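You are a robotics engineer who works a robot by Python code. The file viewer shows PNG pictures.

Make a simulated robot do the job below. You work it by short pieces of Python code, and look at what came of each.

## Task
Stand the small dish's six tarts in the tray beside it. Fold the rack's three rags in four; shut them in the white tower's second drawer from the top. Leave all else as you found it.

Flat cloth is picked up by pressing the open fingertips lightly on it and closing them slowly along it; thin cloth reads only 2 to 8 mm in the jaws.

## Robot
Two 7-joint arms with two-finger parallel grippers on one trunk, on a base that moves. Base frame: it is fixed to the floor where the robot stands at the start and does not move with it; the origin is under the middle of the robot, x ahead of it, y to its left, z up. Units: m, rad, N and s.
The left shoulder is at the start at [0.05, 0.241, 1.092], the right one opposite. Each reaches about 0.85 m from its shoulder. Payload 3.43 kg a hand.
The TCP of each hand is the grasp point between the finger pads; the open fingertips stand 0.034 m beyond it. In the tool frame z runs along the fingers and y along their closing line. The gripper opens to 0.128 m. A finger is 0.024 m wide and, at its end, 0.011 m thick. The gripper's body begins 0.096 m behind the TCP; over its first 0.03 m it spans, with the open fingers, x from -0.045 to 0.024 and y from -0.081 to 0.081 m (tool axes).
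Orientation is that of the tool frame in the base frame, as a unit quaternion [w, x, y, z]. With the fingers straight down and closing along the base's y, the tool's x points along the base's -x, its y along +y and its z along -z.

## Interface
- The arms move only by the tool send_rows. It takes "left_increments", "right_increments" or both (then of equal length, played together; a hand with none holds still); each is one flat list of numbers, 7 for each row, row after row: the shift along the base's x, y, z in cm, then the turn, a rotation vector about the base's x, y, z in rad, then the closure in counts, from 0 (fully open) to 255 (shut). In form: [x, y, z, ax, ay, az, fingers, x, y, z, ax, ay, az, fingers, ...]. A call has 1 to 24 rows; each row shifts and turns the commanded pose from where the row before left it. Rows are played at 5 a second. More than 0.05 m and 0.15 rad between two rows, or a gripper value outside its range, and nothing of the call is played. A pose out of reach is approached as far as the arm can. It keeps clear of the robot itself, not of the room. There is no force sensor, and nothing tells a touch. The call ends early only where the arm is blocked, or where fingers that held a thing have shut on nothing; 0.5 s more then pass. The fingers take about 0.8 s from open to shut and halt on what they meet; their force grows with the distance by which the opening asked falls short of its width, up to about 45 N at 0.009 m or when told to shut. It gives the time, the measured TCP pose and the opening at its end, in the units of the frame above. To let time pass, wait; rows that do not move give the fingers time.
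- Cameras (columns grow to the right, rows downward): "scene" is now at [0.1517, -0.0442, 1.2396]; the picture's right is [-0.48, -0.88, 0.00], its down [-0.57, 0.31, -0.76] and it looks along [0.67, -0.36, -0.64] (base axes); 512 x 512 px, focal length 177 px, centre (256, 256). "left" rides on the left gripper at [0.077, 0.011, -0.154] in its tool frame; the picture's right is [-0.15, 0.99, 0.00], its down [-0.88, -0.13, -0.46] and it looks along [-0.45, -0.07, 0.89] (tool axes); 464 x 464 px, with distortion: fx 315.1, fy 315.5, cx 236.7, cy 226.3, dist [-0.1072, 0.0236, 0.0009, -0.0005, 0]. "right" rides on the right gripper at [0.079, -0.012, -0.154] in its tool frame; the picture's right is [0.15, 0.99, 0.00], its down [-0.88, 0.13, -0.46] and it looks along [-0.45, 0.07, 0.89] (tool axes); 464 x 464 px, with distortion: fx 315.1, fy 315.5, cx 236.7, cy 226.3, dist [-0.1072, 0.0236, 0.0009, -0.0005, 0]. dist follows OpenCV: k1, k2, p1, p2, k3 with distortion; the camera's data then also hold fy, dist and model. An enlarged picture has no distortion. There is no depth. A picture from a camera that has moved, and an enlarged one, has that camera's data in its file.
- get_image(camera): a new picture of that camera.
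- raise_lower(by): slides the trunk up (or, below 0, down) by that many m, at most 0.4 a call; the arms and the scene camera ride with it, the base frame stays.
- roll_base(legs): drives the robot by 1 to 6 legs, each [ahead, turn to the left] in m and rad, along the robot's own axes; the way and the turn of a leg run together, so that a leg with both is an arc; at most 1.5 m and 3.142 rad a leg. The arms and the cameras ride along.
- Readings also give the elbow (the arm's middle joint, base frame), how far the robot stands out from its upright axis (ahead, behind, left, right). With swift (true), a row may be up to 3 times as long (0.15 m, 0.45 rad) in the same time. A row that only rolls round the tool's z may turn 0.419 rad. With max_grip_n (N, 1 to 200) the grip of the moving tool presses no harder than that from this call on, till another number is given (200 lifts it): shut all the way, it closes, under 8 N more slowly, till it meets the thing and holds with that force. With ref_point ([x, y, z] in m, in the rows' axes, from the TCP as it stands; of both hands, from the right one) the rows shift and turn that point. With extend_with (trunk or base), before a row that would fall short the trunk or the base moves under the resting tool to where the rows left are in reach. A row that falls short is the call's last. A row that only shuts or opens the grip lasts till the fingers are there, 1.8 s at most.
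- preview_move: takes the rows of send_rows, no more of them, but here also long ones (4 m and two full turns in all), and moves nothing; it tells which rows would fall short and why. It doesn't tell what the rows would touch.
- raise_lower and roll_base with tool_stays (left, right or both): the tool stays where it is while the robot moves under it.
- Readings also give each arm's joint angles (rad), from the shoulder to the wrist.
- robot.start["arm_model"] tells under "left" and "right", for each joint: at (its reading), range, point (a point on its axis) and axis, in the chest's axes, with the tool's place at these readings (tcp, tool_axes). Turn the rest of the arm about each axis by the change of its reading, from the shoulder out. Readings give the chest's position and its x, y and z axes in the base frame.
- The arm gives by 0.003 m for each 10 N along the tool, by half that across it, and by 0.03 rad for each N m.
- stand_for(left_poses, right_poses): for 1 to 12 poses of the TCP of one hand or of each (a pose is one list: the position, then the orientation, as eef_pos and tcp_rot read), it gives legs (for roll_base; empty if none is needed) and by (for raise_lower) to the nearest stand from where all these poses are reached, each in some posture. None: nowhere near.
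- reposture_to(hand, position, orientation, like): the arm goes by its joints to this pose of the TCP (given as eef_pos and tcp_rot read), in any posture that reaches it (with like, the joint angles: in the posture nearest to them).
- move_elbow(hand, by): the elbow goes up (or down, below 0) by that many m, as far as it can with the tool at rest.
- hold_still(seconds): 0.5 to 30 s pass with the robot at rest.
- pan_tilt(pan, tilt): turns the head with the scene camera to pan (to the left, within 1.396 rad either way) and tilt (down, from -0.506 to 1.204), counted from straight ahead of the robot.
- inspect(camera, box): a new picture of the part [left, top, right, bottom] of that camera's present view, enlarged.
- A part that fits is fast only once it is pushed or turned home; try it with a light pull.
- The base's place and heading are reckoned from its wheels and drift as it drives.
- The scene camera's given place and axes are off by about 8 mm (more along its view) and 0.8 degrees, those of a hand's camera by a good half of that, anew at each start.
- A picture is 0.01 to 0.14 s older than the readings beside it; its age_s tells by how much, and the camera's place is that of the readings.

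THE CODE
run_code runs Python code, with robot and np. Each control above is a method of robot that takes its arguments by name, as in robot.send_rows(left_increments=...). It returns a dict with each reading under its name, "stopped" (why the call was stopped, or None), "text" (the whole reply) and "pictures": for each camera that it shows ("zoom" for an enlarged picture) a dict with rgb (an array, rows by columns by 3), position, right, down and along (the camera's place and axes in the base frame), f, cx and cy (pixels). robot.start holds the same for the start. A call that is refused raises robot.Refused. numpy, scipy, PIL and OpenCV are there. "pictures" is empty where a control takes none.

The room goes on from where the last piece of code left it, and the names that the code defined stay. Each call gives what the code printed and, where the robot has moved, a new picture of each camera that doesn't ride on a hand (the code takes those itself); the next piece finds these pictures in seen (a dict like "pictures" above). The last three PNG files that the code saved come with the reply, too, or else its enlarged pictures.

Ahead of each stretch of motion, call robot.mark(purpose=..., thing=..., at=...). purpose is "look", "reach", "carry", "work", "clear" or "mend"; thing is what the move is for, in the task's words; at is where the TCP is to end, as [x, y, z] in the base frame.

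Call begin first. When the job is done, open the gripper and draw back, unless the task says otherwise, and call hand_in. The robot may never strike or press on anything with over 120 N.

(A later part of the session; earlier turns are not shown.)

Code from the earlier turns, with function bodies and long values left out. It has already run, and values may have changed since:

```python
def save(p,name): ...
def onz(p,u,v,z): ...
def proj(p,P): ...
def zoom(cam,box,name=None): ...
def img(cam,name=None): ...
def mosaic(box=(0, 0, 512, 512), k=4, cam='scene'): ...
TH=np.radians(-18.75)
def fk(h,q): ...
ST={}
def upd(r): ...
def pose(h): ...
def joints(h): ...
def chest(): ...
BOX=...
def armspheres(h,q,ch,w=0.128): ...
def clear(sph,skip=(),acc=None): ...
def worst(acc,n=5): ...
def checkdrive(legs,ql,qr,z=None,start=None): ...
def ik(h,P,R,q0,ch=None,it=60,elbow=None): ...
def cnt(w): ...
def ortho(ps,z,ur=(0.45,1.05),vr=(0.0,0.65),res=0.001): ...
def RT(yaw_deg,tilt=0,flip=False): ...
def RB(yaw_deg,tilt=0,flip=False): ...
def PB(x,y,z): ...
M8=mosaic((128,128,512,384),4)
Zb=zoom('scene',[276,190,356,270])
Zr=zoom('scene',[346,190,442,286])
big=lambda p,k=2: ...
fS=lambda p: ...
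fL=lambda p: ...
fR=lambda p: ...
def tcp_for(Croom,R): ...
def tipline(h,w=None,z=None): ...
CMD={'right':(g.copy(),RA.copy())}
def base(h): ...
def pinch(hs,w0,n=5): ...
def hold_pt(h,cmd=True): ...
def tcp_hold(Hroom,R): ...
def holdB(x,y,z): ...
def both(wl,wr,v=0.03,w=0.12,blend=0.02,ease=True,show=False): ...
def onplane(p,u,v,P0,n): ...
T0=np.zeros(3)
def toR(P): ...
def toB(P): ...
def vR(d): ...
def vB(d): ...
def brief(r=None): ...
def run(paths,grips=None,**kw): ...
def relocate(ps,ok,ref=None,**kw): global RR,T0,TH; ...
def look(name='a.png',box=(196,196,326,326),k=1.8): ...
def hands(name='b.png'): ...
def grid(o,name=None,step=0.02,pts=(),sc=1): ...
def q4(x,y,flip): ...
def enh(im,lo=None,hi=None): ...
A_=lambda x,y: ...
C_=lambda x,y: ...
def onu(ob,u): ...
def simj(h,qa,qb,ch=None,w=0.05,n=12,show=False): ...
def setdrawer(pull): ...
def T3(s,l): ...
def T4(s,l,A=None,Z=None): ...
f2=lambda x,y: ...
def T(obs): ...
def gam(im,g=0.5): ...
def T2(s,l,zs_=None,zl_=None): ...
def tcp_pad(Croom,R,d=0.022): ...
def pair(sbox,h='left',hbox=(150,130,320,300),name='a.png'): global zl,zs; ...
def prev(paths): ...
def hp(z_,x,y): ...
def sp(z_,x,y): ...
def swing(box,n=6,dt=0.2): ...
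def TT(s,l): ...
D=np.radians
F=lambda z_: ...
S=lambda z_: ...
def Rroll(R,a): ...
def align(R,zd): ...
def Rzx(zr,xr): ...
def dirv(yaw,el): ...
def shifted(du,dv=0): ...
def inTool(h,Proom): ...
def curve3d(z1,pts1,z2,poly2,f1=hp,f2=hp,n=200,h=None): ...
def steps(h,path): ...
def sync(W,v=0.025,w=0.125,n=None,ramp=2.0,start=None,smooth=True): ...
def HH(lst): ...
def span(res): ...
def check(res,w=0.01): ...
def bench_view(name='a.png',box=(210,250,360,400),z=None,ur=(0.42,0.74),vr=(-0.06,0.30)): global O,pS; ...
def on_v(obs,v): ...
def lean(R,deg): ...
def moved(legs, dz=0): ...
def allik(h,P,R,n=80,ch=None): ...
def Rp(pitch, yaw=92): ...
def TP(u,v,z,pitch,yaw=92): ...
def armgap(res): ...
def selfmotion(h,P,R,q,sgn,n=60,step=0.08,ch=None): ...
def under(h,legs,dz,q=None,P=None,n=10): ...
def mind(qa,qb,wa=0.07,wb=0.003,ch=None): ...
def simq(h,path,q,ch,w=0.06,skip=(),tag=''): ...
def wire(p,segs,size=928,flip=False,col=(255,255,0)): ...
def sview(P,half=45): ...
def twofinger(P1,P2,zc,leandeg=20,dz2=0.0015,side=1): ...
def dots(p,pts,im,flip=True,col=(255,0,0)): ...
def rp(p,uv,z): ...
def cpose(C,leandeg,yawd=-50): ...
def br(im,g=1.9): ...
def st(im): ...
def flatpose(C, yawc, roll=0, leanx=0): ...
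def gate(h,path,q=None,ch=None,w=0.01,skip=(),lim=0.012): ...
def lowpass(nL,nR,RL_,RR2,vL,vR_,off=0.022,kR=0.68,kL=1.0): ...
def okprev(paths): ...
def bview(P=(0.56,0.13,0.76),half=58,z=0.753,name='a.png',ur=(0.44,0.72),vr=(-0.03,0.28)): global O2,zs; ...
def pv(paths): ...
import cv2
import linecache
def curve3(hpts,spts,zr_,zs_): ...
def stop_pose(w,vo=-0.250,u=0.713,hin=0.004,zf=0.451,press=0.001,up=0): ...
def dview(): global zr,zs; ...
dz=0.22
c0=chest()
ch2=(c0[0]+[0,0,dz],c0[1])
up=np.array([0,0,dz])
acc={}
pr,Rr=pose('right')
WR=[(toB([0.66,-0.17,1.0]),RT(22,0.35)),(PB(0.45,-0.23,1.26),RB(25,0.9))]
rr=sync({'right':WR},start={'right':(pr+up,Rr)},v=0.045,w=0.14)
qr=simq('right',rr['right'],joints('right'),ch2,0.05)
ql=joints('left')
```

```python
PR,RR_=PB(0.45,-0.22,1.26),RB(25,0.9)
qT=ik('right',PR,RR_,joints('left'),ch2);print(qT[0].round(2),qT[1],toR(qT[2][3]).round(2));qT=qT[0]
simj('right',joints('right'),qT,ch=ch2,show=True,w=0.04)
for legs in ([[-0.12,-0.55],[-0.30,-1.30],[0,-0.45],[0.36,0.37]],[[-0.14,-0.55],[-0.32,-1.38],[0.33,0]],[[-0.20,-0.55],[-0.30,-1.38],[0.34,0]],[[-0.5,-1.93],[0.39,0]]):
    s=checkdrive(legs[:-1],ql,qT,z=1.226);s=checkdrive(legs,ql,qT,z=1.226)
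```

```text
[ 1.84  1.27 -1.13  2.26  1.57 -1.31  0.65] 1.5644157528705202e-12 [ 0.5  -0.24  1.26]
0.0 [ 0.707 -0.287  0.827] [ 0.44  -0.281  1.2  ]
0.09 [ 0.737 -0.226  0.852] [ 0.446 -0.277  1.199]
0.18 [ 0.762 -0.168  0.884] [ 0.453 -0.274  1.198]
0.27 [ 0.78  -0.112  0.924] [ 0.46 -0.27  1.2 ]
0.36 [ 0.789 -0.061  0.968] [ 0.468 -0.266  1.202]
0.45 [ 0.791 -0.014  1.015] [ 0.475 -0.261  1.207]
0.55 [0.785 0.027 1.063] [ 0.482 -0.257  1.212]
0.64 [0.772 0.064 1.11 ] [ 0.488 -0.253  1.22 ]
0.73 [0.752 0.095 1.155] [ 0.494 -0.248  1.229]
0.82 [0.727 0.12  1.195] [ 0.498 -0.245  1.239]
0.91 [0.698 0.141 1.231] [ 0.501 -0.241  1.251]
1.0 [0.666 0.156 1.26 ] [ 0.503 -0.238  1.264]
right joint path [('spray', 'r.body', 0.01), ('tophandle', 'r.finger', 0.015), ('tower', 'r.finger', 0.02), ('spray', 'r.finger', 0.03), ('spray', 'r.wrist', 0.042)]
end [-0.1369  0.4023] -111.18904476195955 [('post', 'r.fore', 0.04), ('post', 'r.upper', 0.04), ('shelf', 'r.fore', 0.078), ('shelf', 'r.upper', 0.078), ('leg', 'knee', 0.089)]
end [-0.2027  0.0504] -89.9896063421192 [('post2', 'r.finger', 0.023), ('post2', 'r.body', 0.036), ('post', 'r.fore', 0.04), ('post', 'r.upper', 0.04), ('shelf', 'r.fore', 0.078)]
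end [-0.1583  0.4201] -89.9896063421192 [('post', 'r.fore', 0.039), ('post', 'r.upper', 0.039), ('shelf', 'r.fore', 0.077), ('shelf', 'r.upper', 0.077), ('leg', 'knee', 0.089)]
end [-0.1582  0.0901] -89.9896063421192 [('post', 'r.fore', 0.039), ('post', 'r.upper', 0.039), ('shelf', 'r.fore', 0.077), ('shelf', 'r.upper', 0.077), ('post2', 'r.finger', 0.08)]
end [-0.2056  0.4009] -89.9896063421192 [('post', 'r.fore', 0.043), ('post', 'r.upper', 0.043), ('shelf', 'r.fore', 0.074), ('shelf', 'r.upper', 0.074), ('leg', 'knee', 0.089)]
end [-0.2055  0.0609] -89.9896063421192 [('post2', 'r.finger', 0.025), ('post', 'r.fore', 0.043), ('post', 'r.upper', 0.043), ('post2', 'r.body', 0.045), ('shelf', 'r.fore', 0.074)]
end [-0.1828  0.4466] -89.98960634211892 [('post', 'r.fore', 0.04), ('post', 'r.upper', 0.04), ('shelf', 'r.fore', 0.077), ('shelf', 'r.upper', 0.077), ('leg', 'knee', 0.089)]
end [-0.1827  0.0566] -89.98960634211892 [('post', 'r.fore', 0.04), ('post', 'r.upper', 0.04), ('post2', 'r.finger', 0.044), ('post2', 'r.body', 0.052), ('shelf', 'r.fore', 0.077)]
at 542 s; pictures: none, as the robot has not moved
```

```python
def fkw(h,q,ch):
    p,R,_,_=fk(h,q);return ch[1]@p+ch[0],ch[1]@R
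PR,RR_=PB(0.42,-0.16,1.27),RB(35,0.85)
qT=ik('right',PR,RR_,joints('left'),ch2)[0];print(qT.round(2))
q0=joints('right');WR=[]
for s,du in[(0.25,-0.07),(0.5,-0.08),(0.75,-0.045),(1,0)]:
    p,R=fkw('right',q0+s*(qT-q0),ch2);WR.append((p+vB([du,0,0]),R))
rr=sync({'right':WR},start={'right':(pr+up,Rr)},v=0.046,w=0.14);print(len(rr['right']))
qr=simq('right',rr['right'],q0,ch2,0.04)
for legs in ([[-0.20,-0.3],[-0.30,-1.63],[0.30,0]],[[-0.2,-0.36],[-0.29,-1.57],[0.31,0]],[[-0.25,-0.36],[-0.22,-1.57],[0.25,0]],[[-0.25,-0.2],[-0.20,-1.73],[0.19,0]]):
    s=checkdrive(legs[:-1],ql,qr,z=1.226);s=checkdrive(legs,ql,qr,z=1.226)
```

```text
[ 1.89  1.13 -1.1   2.25  1.69 -1.35  0.64]
17
 right err 0.0 q [ 1.51  0.96 -0.63  2.25  1.57 -1.61  0.66] elb [ 0.57 -0.17  1.23] [('tophandle', 'r.finger', 0.068), ('tophandle', 'r.body', 0.078), ('tower', 'r.body', 0.083), ('spray', 'r.wrist', 0.083)]
end [-0.2224  0.3464] -89.98960634211895 [('shelf', 'r.fore', 0.044), ('shelf', 'r.upper', 0.044), ('post', 'r.fore', 0.072), ('post', 'r.upper', 0.072), ('leg', 'knee', 0.089)]
end [-0.2224  0.0464] -89.98960634211895 [('shelf', 'r.fore', 0.044), ('shelf', 'r.upper', 0.044), ('post2', 'r.finger', 0.066), ('post2', 'r.body', 0.068), ('post', 'r.fore', 0.072)]
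end [-0.2129  0.3533] -89.98960634211882 [('shelf', 'r.fore', 0.047), ('shelf', 'r.upper', 0.047), ('post', 'r.fore', 0.07), ('post', 'r.upper', 0.07), ('leg', 'knee', 0.089)]
end [-0.2128  0.0433] -89.98960634211882 [('shelf', 'r.fore', 0.047), ('shelf', 'r.upper', 0.047), ('post', 'r.fore', 0.07), ('post', 'r.upper', 0.07), ('post2', 'r.finger', 0.071)]
end [-0.2173  0.2999] -89.98960634211882 [('shelf', 'r.fore', 0.041), ('shelf', 'r.upper', 0.041), ('post', 'r.fore', 0.073), ('post', 'r.upper', 0.073), ('leg', 'knee', 0.089)]
end [-0.2172  0.0499] -89.98960634211882 [('shelf', 'r.fore', 0.041), ('shelf', 'r.upper', 0.041), ('post2', 'r.finger', 0.072), ('post', 'r.fore', 0.073), ('post', 'r.upper', 0.073)]
end [-0.2077  0.2542] -89.98960634211896 [('shelf', 'r.fore', 0.031), ('shelf', 'r.upper', 0.031), ('post', 'r.fore', 0.079), ('post', 'r.upper', 0.079), ('leg', 'knee', 0.089)]
end [-0.2077  0.0642] -89.98960634211896 [('shelf', 'r.fore', 0.031), ('shelf', 'r.upper', 0.031), ('post', 'r.fore', 0.079), ('post', 'r.upper', 0.079), ('post2', 'r.finger', 0.088)]
at 542 s; pictures: none, as the robot has not moved
```

```python
robot.mark(purpose='clear',thing='folded teal rag',at=[float(x) for x in PR])
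r=upd(robot.raise_lower(by=0.22));CMD.clear();print(r['stopped'],ST['chest position'])
rr=sync({'right':WR},v=0.046,w=0.14);gate('right',rr['right'],w=0.04,lim=0.04);okprev(rr)
r=run(rr,{'right':cnt(0.044)});brief(r)
for legs in ([[-0.12,-0.5],[-0.38,-1.43],[0.37,0]],[[-0.50,-1.93],[0.39,0]],[[-0.16,-0.6],[-0.36,-1.33],[0.38,0]],[[-0.55,-1.93],[0.42,0]]):
    s=checkdrive(legs,joints('left'),joints('right'))
```

```text
None [0.2275, 0.1356, 1.2247]
right err 0.0 q [ 1.54  0.98 -0.67  2.25  1.58 -1.59  0.66] [('tophandle', 'r.finger', 0.068), ('tophandle', 'r.body', 0.077), ('tower', 'r.body', 0.082)]
every row is in reach
right off by mm [ 0.8 -0.8  1.5]
stopped: None  t 549.2
left tcp [0.486  0.5487 1.2705] hold [0.5046 0.5473 1.2442] z-axis [ 0.781 -0.059 -0.622] y-axis [0.078 0.997 0.002] w 0.044 elbow [0.124 0.756 1.269] q [ 1.9   1.26 -1.09  2.32  1.63 -1.37  0.71]
right tcp [0.6177 0.2012 1.2715] hold [0.6274 0.2156 1.2443] z-axis [ 0.421  0.623 -0.659] y-axis [-0.827  0.562  0.004] w 0.044 elbow [ 0.563 -0.173  1.235] q [ 1.54  0.98 -0.68  2.24  1.59 -1.58  0.65]
base uv [0.1674 0.2042] head 20.6 chest z 1.2245 out [0.46, 0.28, 0.6, 0.56]
end [-0.1791  0.0843] -89.98960634211907 [('post', 'r.fore', 0.057), ('post', 'r.upper', 0.057), ('shelf', 'r.fore', 0.066), ('shelf', 'r.upper', 0.066), ('leg', 'knee', 0.089)]
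end [-0.1827  0.0567] -89.98960634211892 [('post', 'r.fore', 0.058), ('post', 'r.upper', 0.058), ('shelf', 'r.fore', 0.065), ('shelf', 'r.upper', 0.065), ('leg', 'knee', 0.089)]
end [-0.196   0.0777] -89.98960634211895 [('post', 'r.fore', 0.059), ('post', 'r.upper', 0.059), ('shelf', 'r.fore', 0.065), ('shelf', 'r.upper', 0.065), ('leg', 'knee', 0.089)]
end [-0.2177  0.051 ] -89.98960634211892 [('post', 'r.fore', 0.06), ('post', 'r.upper', 0.06), ('shelf', 'r.fore', 0.065), ('shelf', 'r.upper', 0.065), ('post2', 'r.finger', 0.07)]
at 549 s; pictures: scene
```

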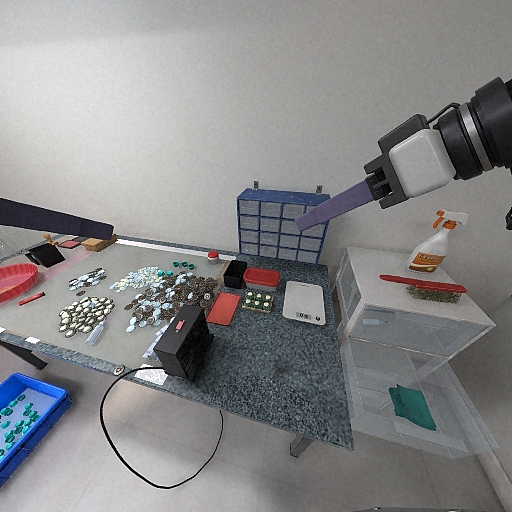

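```python
legs=[[-0.50,-1.93],[0.415,0]];checkdrive(legs,joints('left'),joints('right'))
robot.mark(purpose='reach',thing='beige rag',at=[float(x) for x in toB([-0.2,-0.42,1.27])])
r=upd(robot.roll_base(legs=legs));CMD.clear();brief(r)
MB=fS(mosaic((128,128,512,384),4));save(cv2.resize(MB['rgb'],None,fx=1.2,fy=1.2),'a.png');l,r_=hands()
```

```text
end [-0.1827  0.0317] -89.98960634211892 [('post', 'r.fore', 0.058), ('post', 'r.upper', 0.058), ('shelf', 'r.fore', 0.065), ('shelf', 'r.upper', 0.065), ('shelfup', 'r.body', 0.082)]
stopped: None  t 556.8
left tcp [-0.0209 -0.3891  1.2703] hold [-0.0299 -0.4054  1.2439] z-axis [-0.38  -0.684 -0.623] y-axis [ 0.874 -0.487  0.002] w 0.044 elbow [ 0.317 -0.147  1.269] q [ 1.9   1.26 -1.09  2.32  1.63 -1.37  0.71]
right tcp [-0.3907 -0.3645  1.2715] hold [-0.3815 -0.3793  1.2443] z-axis [ 0.392 -0.643 -0.658] y-axis [0.856 0.518 0.004] w 0.044 elbow [-0.708 -0.159  1.235] q [ 1.54  0.98 -0.68  2.24  1.59 -1.58  0.65]
base uv [-0.1996  0.0369] head -93.8 chest z 1.2245 out [0.46, 0.28, 0.6, 0.56]
at 557 s; pictures: scene, a.png, b.png
```

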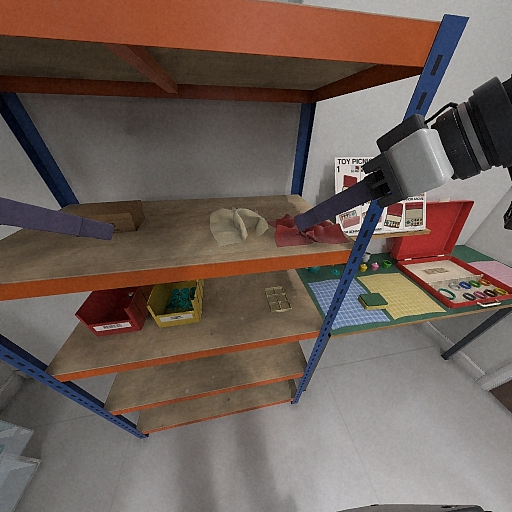

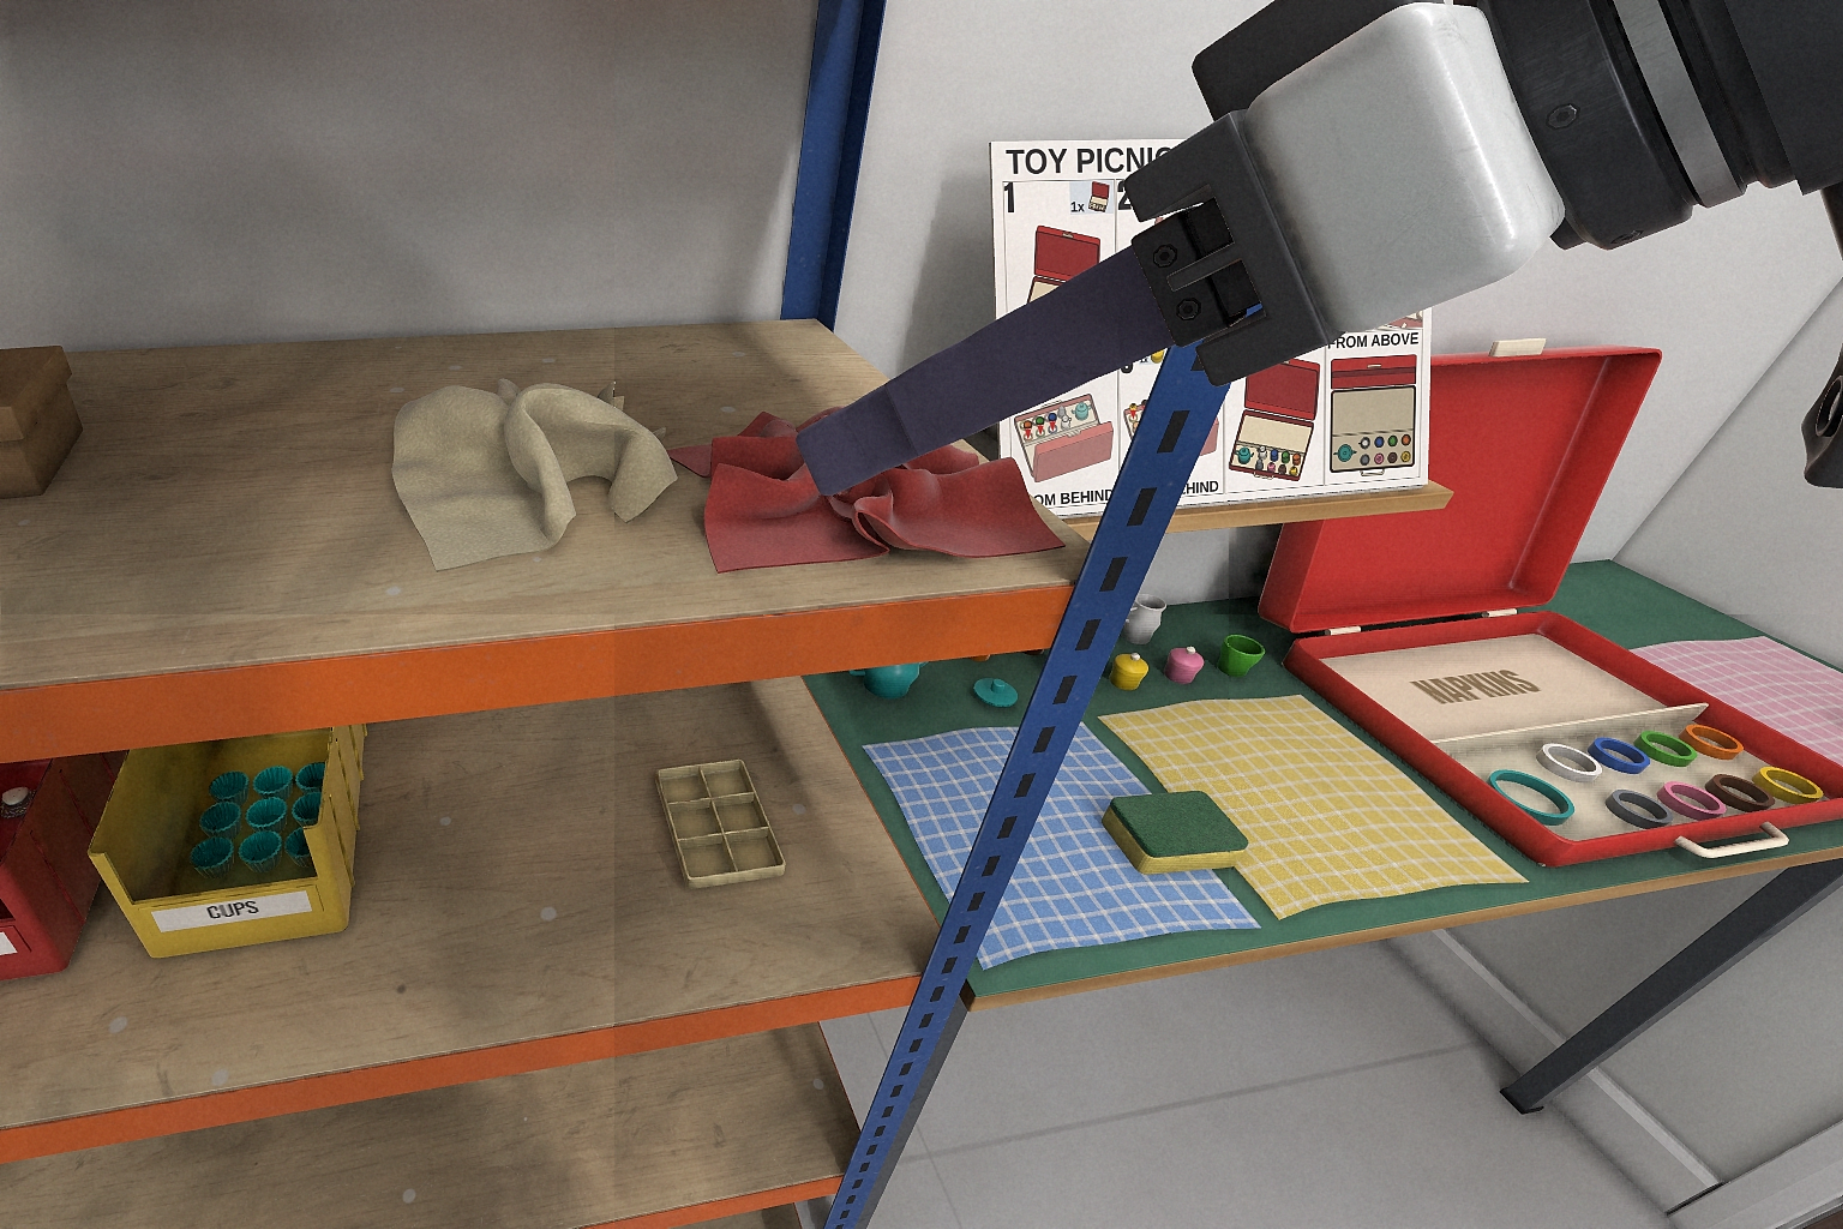

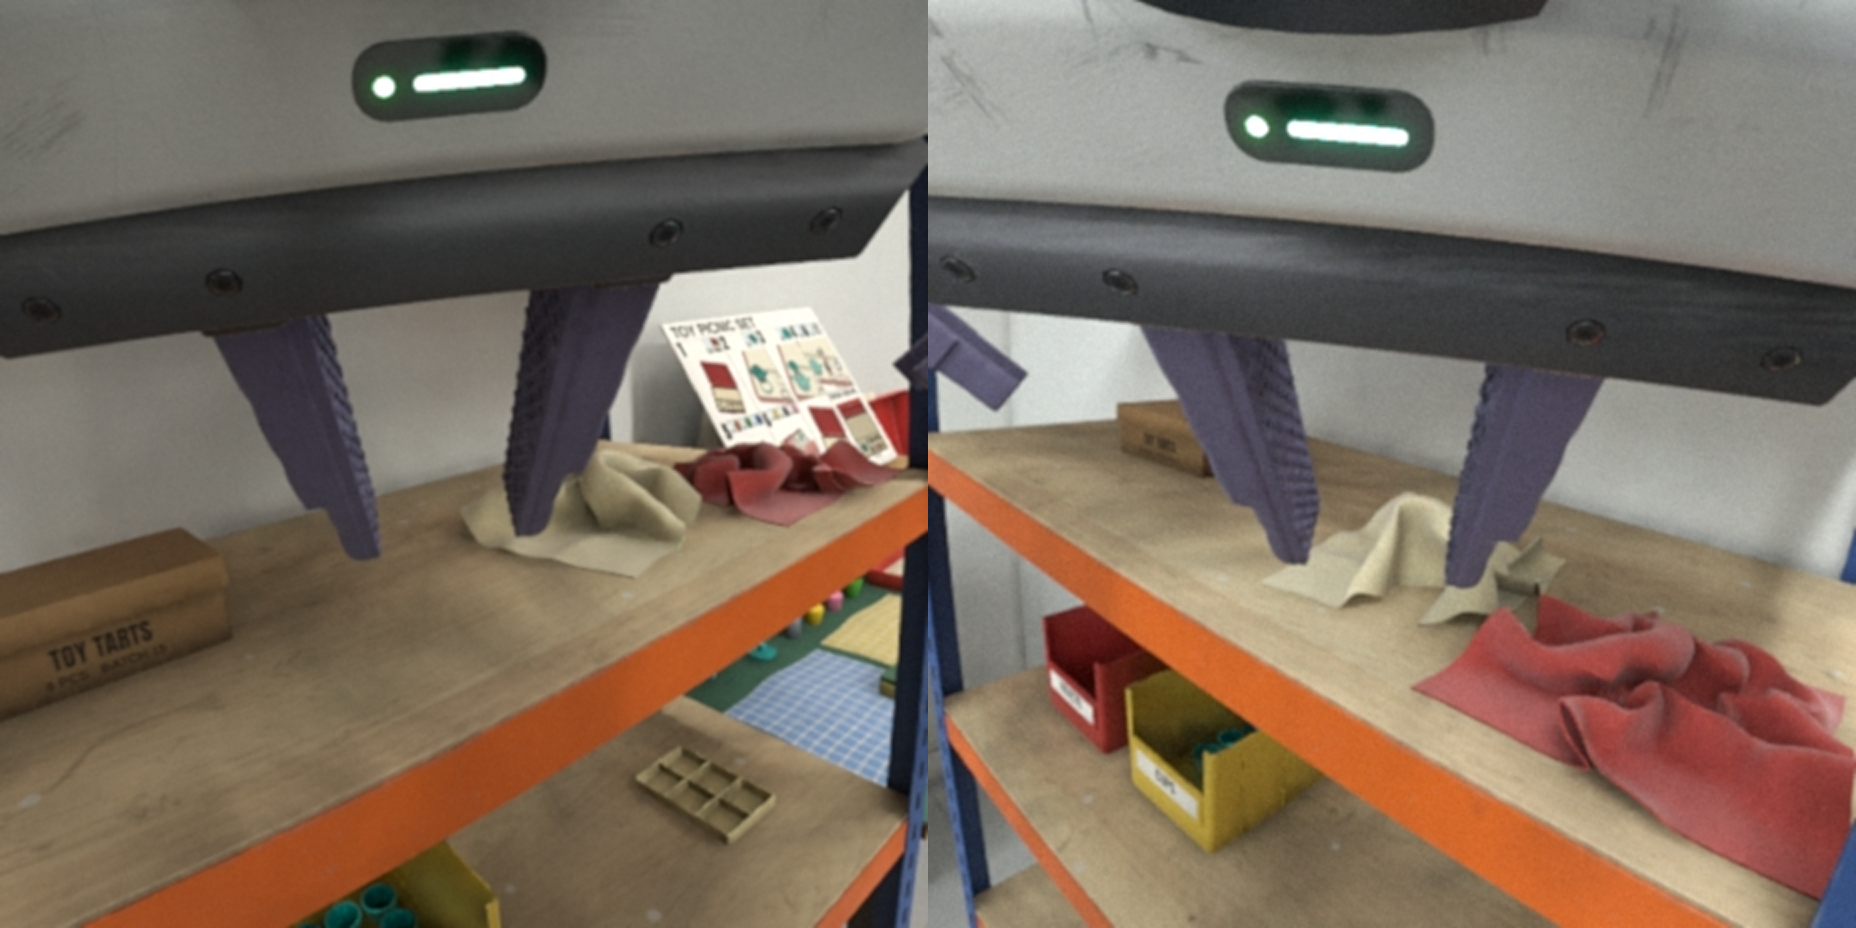

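```python
zs=sview((-0.24,-0.57,1.16),36)
def hview(h,P,half):
    f=fL if h=='left' else fR
    p=f(img(h));x,y=proj(p,toB(np.array(P,float)))[0];x=np.clip(x,half,464-half);y=np.clip(y,half,464-half)
    return f(zoom(h,(int(x-half),int(y-half),int(x+half),int(y+half))))
zl=hview('left',(-0.24,-0.57,1.16),75);zr=hview('right',(-0.24,-0.57,1.16),90)
save(br(np.hstack([S(zs),F(zr)]),1.2),'a.png');
O=ortho([MB],1.149,ur=(-0.62,0.0),vr=(-0.78,-0.38),res=0.0007)
g=np.rot90(grid(O),1)
im=np.zeros((928,928,3),np.uint8);im[:g.shape[0],:g.shape[1]]=g
save(br(np.hstack([F(zl),im]),1.2),'b.png')
for nm,uv in [('front L',(0,690)),('front R',(1075,583)),('post edge',(1078,580))]: print(nm,toR(onz(MB,uv[0]/1.2,uv[1]/1.2,1.148)).round(3))
```

```text
front L [-0.035 -0.429  1.148]
front R [-0.527 -0.419  1.148]
post edge [-0.53  -0.421  1.148]
at 557 s; pictures: a.png, b.png
```

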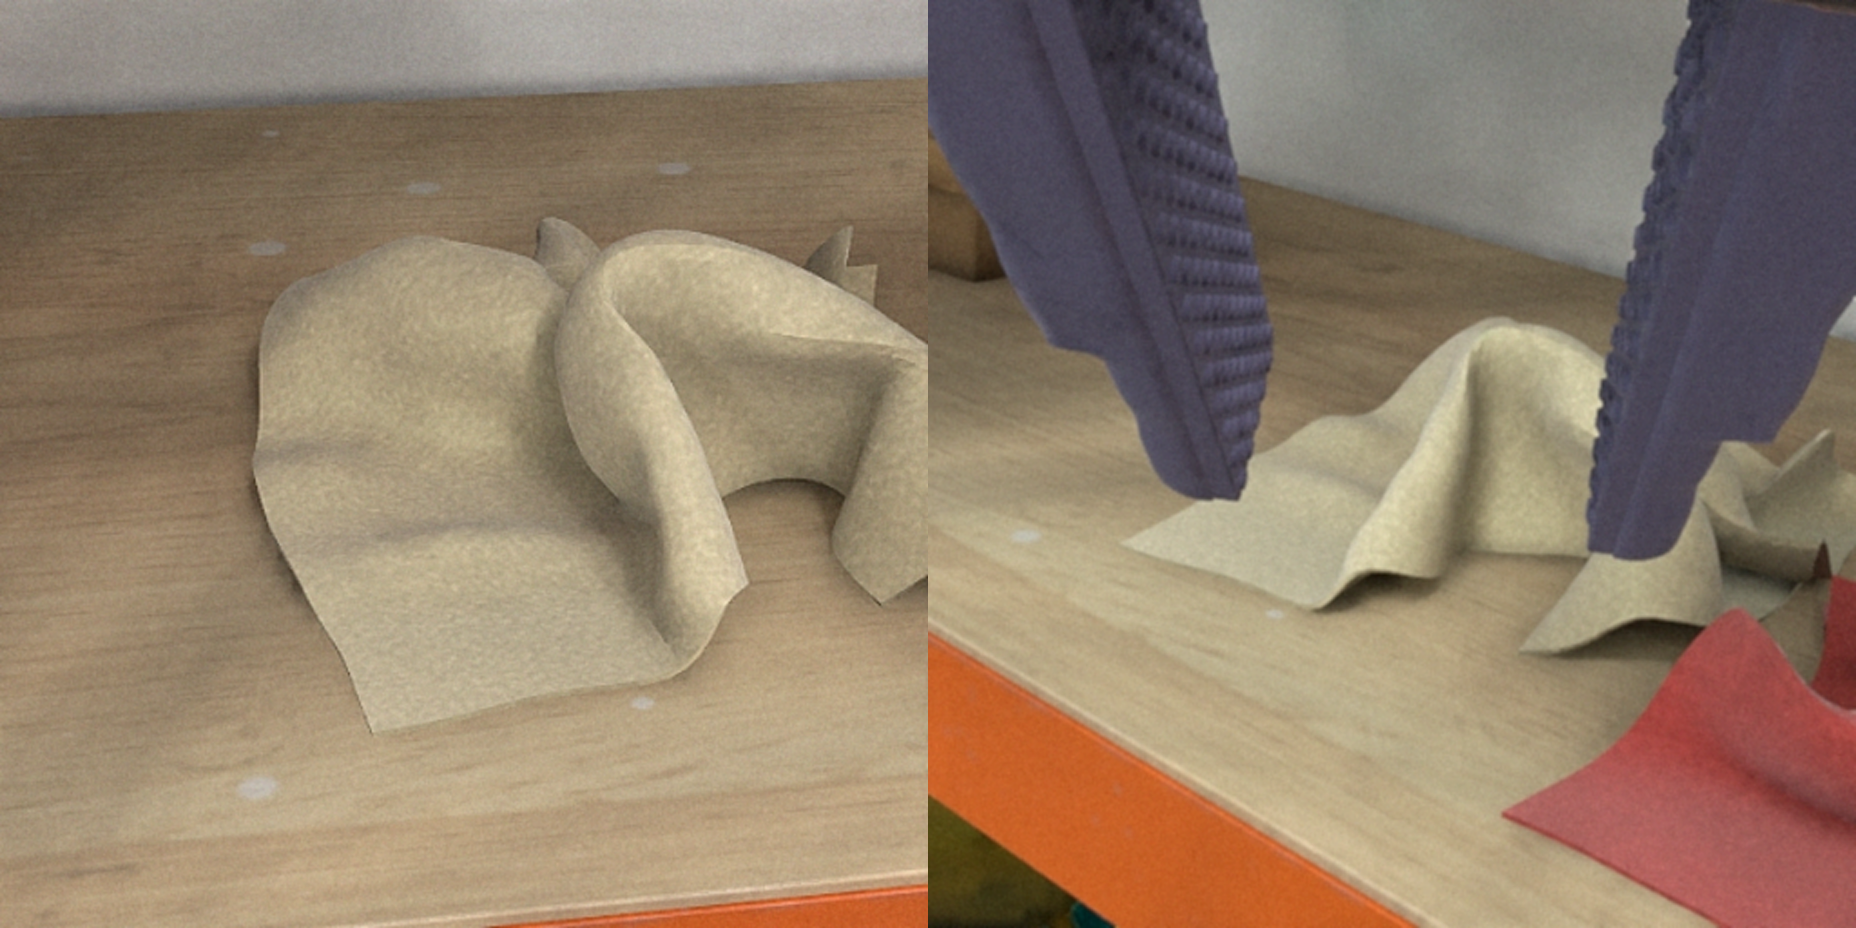

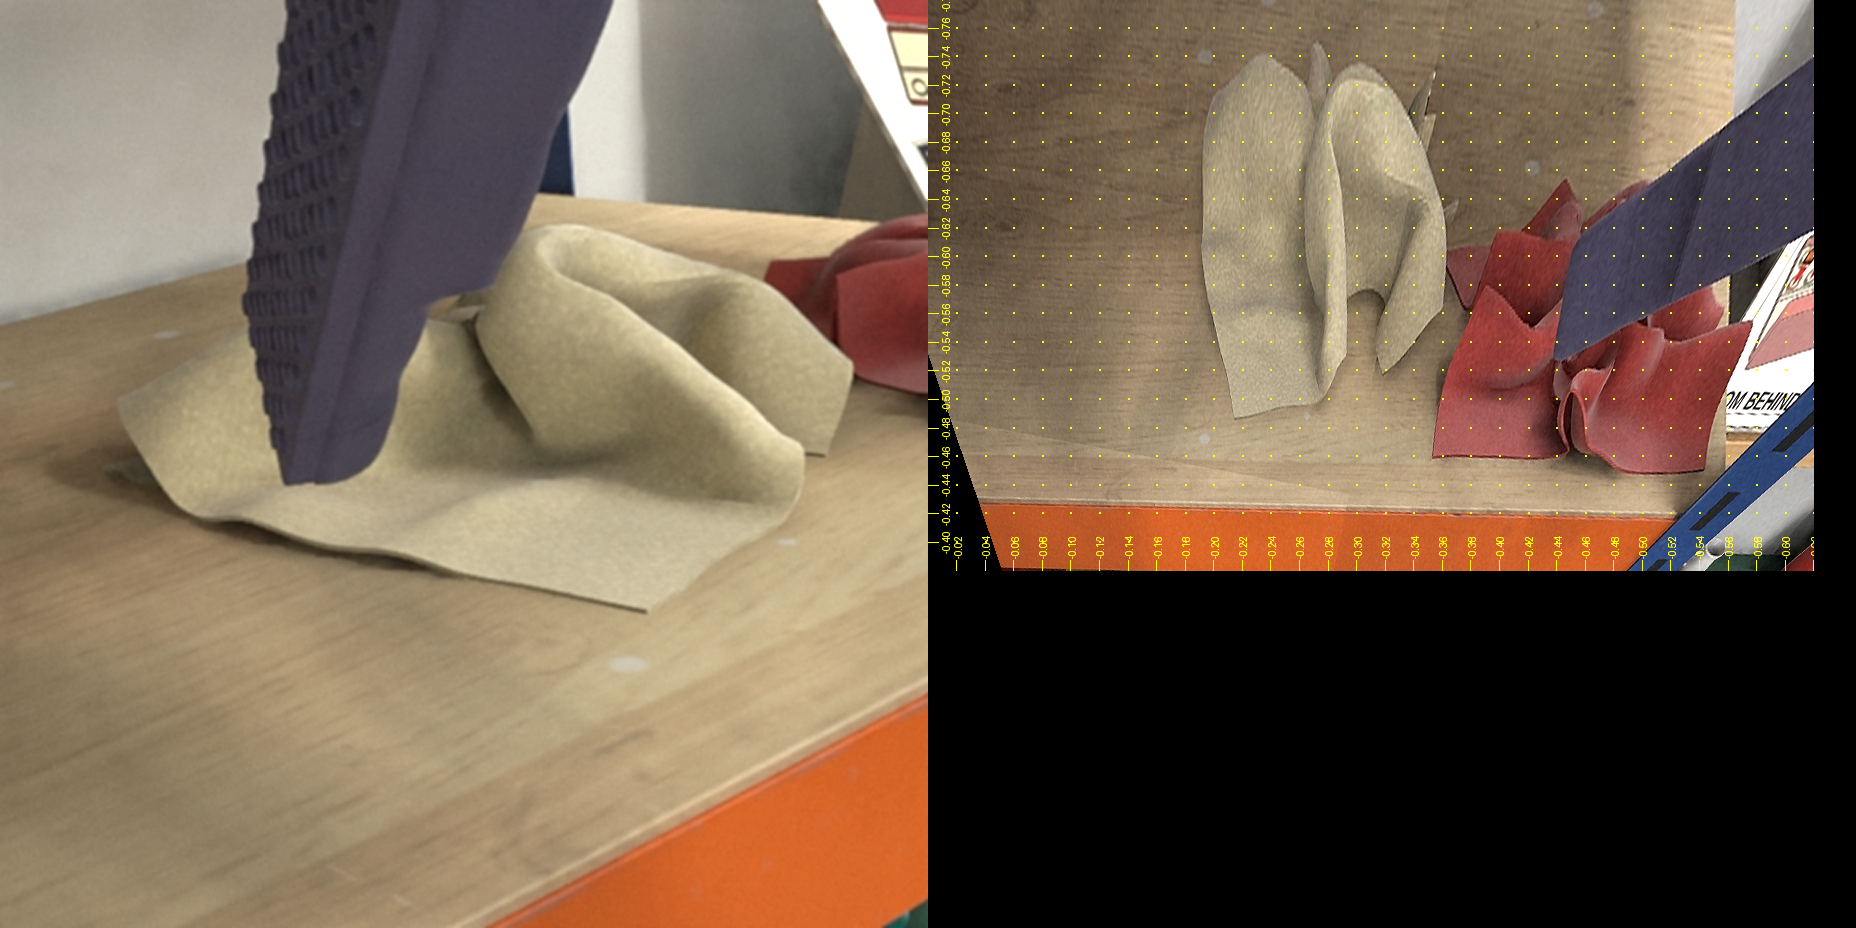

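```python
print('A',T([sp(zs,372,733),hp(zl,648,610),hp(zr,1122-928,543)]),T([sp(zs,372,733),hp(zl,648,610)]))
print('B',T([sp(zs,882,603),hp(zl,824,455),hp(zr,1521-928,652)]),T([sp(zs,882,603),hp(zr,1521-928,652)]))
print('k1',T([sp(zs,680,675),hp(zr,1320-928,608)]),'k2',T([sp(zs,748,583),hp(zr,1362-928,572)]))
ZS=1.149
E=[toR(onz(*sp(zs,*p),ZS)) for p in[(372,733),(680,675)]]+[T([sp(zs,748,583),hp(zr,1362-928,572)])[0]]+[toR(onz(*hp(zr,x-928,y),ZS)) for x,y in[(1437,577),(1465,550)]]+[toR(onz(*sp(zs,*p),ZS)) for p in[(800,478),(845,497),(833,550),(882,603)]]
E=np.array(E);print(E.round(3),np.linalg.norm(np.diff(E,axis=0),axis=1).sum())
print([toR(onz(*hp(zr,x-928,y),ZS)).round(3) for x,y in[(1521,652),(1590,557),(1565,652),(1705,625),(1722,590)]],[toR(onz(*sp(zs,*p),ZS)).round(3) for p in[(340,655),(290,560)]])
print('spot',T([sp(zs,257,788),hp(zl,628,663),hp(zr,1025-928,537)]),T([sp(zs,641,703),hp(zl,788,542),hp(zr,1274-928,615)]))
zs2=sview((-0.31,-0.55,1.16),18);zr2=hview('right',(-0.31,-0.55,1.16),45);save(br(np.hstack([S(zs2),F(zr2)]),1.2),'a.png')
```

```text
A (array([-0.215, -0.49 ,  1.147]), array([0.0007, 0.0007, 0.0005])) (array([-0.214, -0.489,  1.148]), array([0.0005, 0.0005]))
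B (array([-0.319, -0.521,  1.147]), array([0.0007, 0.0006, 0.0001])) (array([-0.319, -0.521,  1.147]), array([0.0004, 0.0004]))
k1 (array([-0.274, -0.5  ,  1.148]), array([0.0001, 0.0001])) k2 (array([-0.288, -0.498,  1.165]), array([0.0022, 0.0022]))
[[-0.214 -0.487  1.149]
 [-0.274 -0.497  1.149]
 [-0.288 -0.498  1.165]
 [-0.284 -0.534  1.149]
 [-0.279 -0.553  1.149]
 [-0.312 -0.577  1.149]
 [-0.32  -0.566  1.149]
 [-0.313 -0.542  1.149]
 [-0.318 -0.518  1.149]] 0.24530601576294278
[array([-0.321, -0.517,  1.149]), array([-0.304, -0.576,  1.149]), array([-0.329, -0.525,  1.149]), array([-0.345, -0.564,  1.149]), array([-0.339, -0.586,  1.149])] [array([-0.209, -0.517,  1.149]), array([-0.199, -0.558,  1.149])]
spot (array([-0.193, -0.476,  1.146]), array([0.0007, 0.0002, 0.0006])) (array([-0.266, -0.492,  1.146]), array([0.0008, 0.0004, 0.0004]))
at 557 s; pictures: a.png
```

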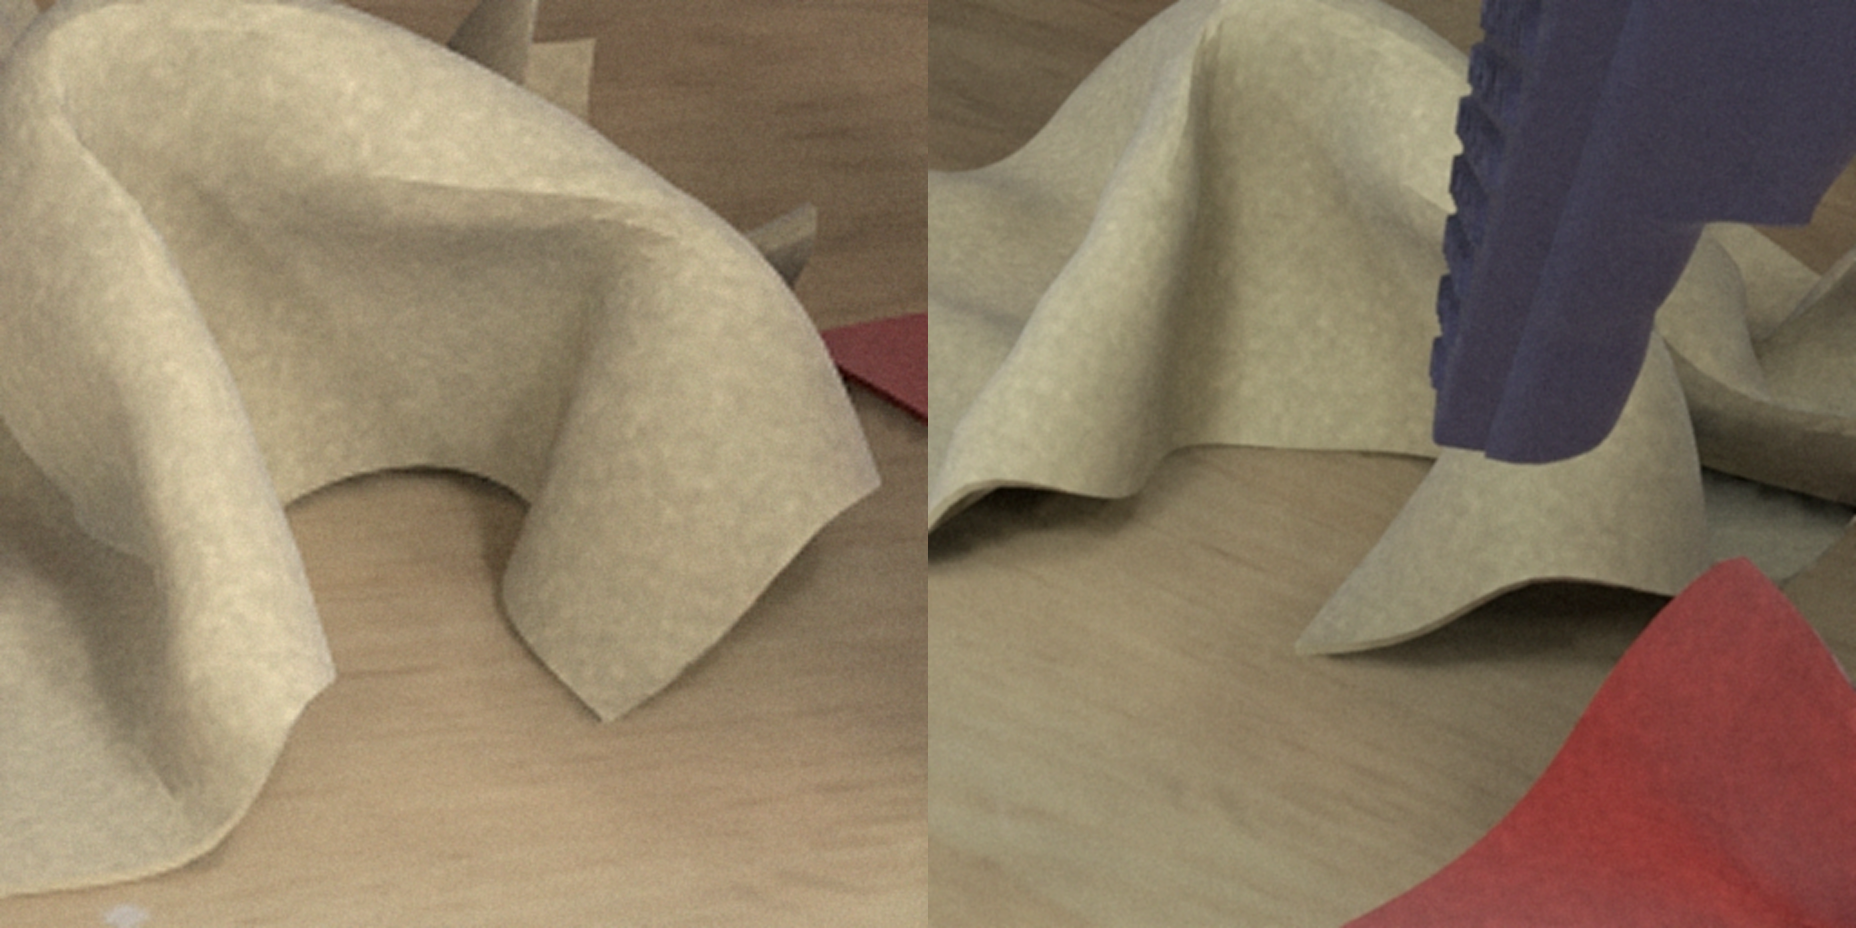

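```python
A=np.array([-0.2145,-0.489]);e=np.array([-0.985,-0.174]);nn=np.array([0.174,-0.985])
RA=RT(-170,D(42));C=A+0.017*e+0.010*nn
HA=np.r_[C,1.1485]
W=HH([(HA+[0.05,0.02,0.05],RT(-158,D(45))),(HA+[0.003,0,0.014],RA),(HA,RA)])
rr=sync({'left':W},v=0.035,w=0.13,ramp=3);gate('left',rr['left'],w=0.044,skip=[('shelf','finger')],lim=0.02);okprev(rr)
robot.mark(purpose='reach',thing='beige rag',at=[float(x) for x in W[-1][0]])
r=run(rr,{'left':cnt(0.036)},max_grip_n=12);print(r['left_width'],(vR(pose('left')[0]-CMD['left'][0])*1000).round(2),joints('left').round(2))
zs=sview((-0.23,-0.50,1.155),22);zl=fL(zoom('left',(140,110,340,310)));save(br(np.hstack([S(zs),F(zl)]),1.2),'a.png')
```

```text
left err 0.0 q [ 1.62  0.56 -1.23  1.5   1.85 -1.26 -0.38] [('shelfup', 'l.wrist', 0.012), ('shelfup', 'l.fore', 0.019), ('shelf', 'l.cam', 0.07)]
Traceback (most recent call last):
  File "code324", line 5, in <module>
    rr=sync({'left':W},v=0.035,w=0.13,ramp=3);gate('left',rr['left'],w=0.044,skip=[('shelf','finger')],lim=0.02);okprev(rr)
                                              ~~~~^^^^^^^^^^^^^^^^^^^^^^^^^^^^^^^^^^^^^^^^^^^^^^^^^^^^^^^^^^^^^^
  File "code242", line 6, in gate
    assert ws[0][2]>=lim,'too close'
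           ^^^^^^^^^^^^^
AssertionError: too close
at 557 s; pictures: none, as the robot has not moved
```

```python
RA=RT(-170,D(46))
W=HH([(HA+[0.09,0.055,0.05],RT(-145,D(52))),(HA+[0.03,0.012,0.024],RT(-164,D(50))),(HA+[0.003,0,0.011],RA),(HA,RA)])
rr=sync({'left':W},v=0.035,w=0.13,ramp=3);gate('left',rr['left'],w=0.044,skip=[('shelf','finger')],lim=0.03);okprev(rr)
robot.mark(purpose='reach',thing='beige rag',at=[float(x) for x in W[-1][0]])
r=run(rr,{'left':cnt(0.036)},max_grip_n=12);print(r['left_width'],(vR(pose('left')[0]-CMD['left'][0])*1000).round(2),joints('left').round(2))
zs=sview((-0.23,-0.50,1.155),22);zl=fL(zoom('left',(140,110,340,310)));save(br(np.hstack([S(zs),F(zl)]),1.2),'a.png')
```

```text
left err 0.0 q [ 1.59  0.61 -1.23  1.54  1.88 -1.18 -0.41] [('shelfup', 'l.wrist', 0.05), ('shelfup', 'l.fore', 0.057), ('shelf', 'l.cam', 0.057)]
every row is in reach
left off by mm [-0.2  0.3  4. ]
0.0348 [-0.16  0.32  3.99] [ 1.59  0.61 -1.21  1.54  1.88 -1.18 -0.4 ]
at 559 s; pictures: scene, a.png
```

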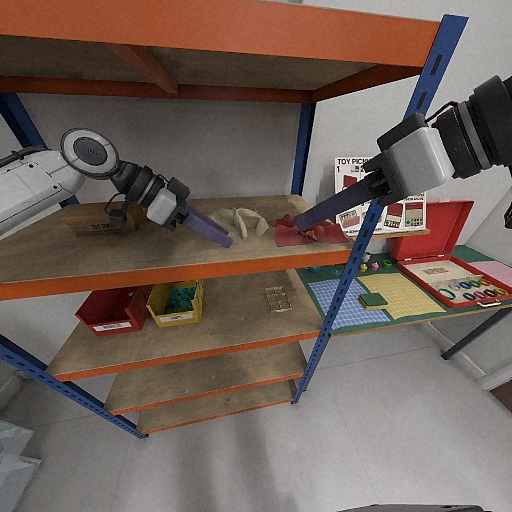

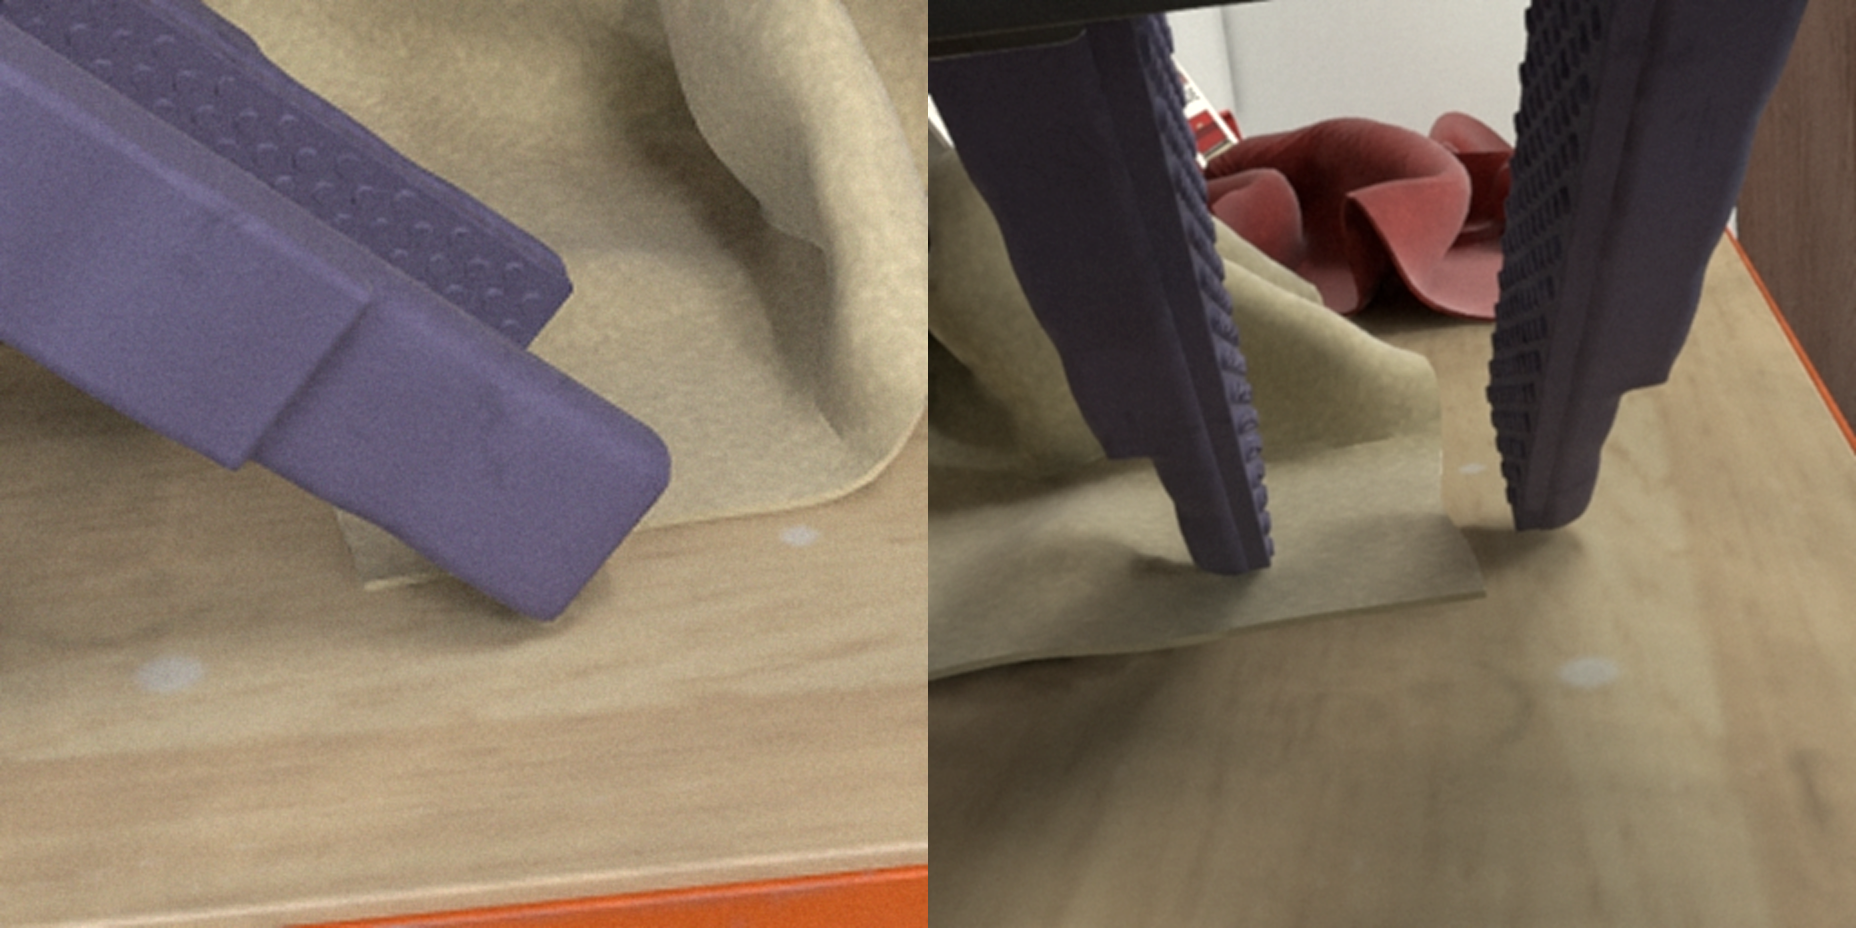

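```python
print(vR(pose('left')[1][:,1]).round(4))
P=HH([(HA+[0,0,0.0015],RA)])*6
r=run({'left':P},{'left':[cnt(0.030),cnt(0.024),cnt(0.018),cnt(0.013),255,255]},max_grip_n=14)
if r['left_width']>0.006: r=run({'left':[base('left')]},{'left':255})
print(r['left_width'],r['stopped'])
zs=sview((-0.23,-0.50,1.155),22);zl=fL(zoom('left',(170,130,310,270)));save(br(np.hstack([S(zs),F(zl)]),1.3),'a.png')
```

```text
[ 0.1731 -0.9849  0.0061]
left off by mm [-0.3  0.3  2.7]
0.0024 None
at 562 s; pictures: scene, a.png
```

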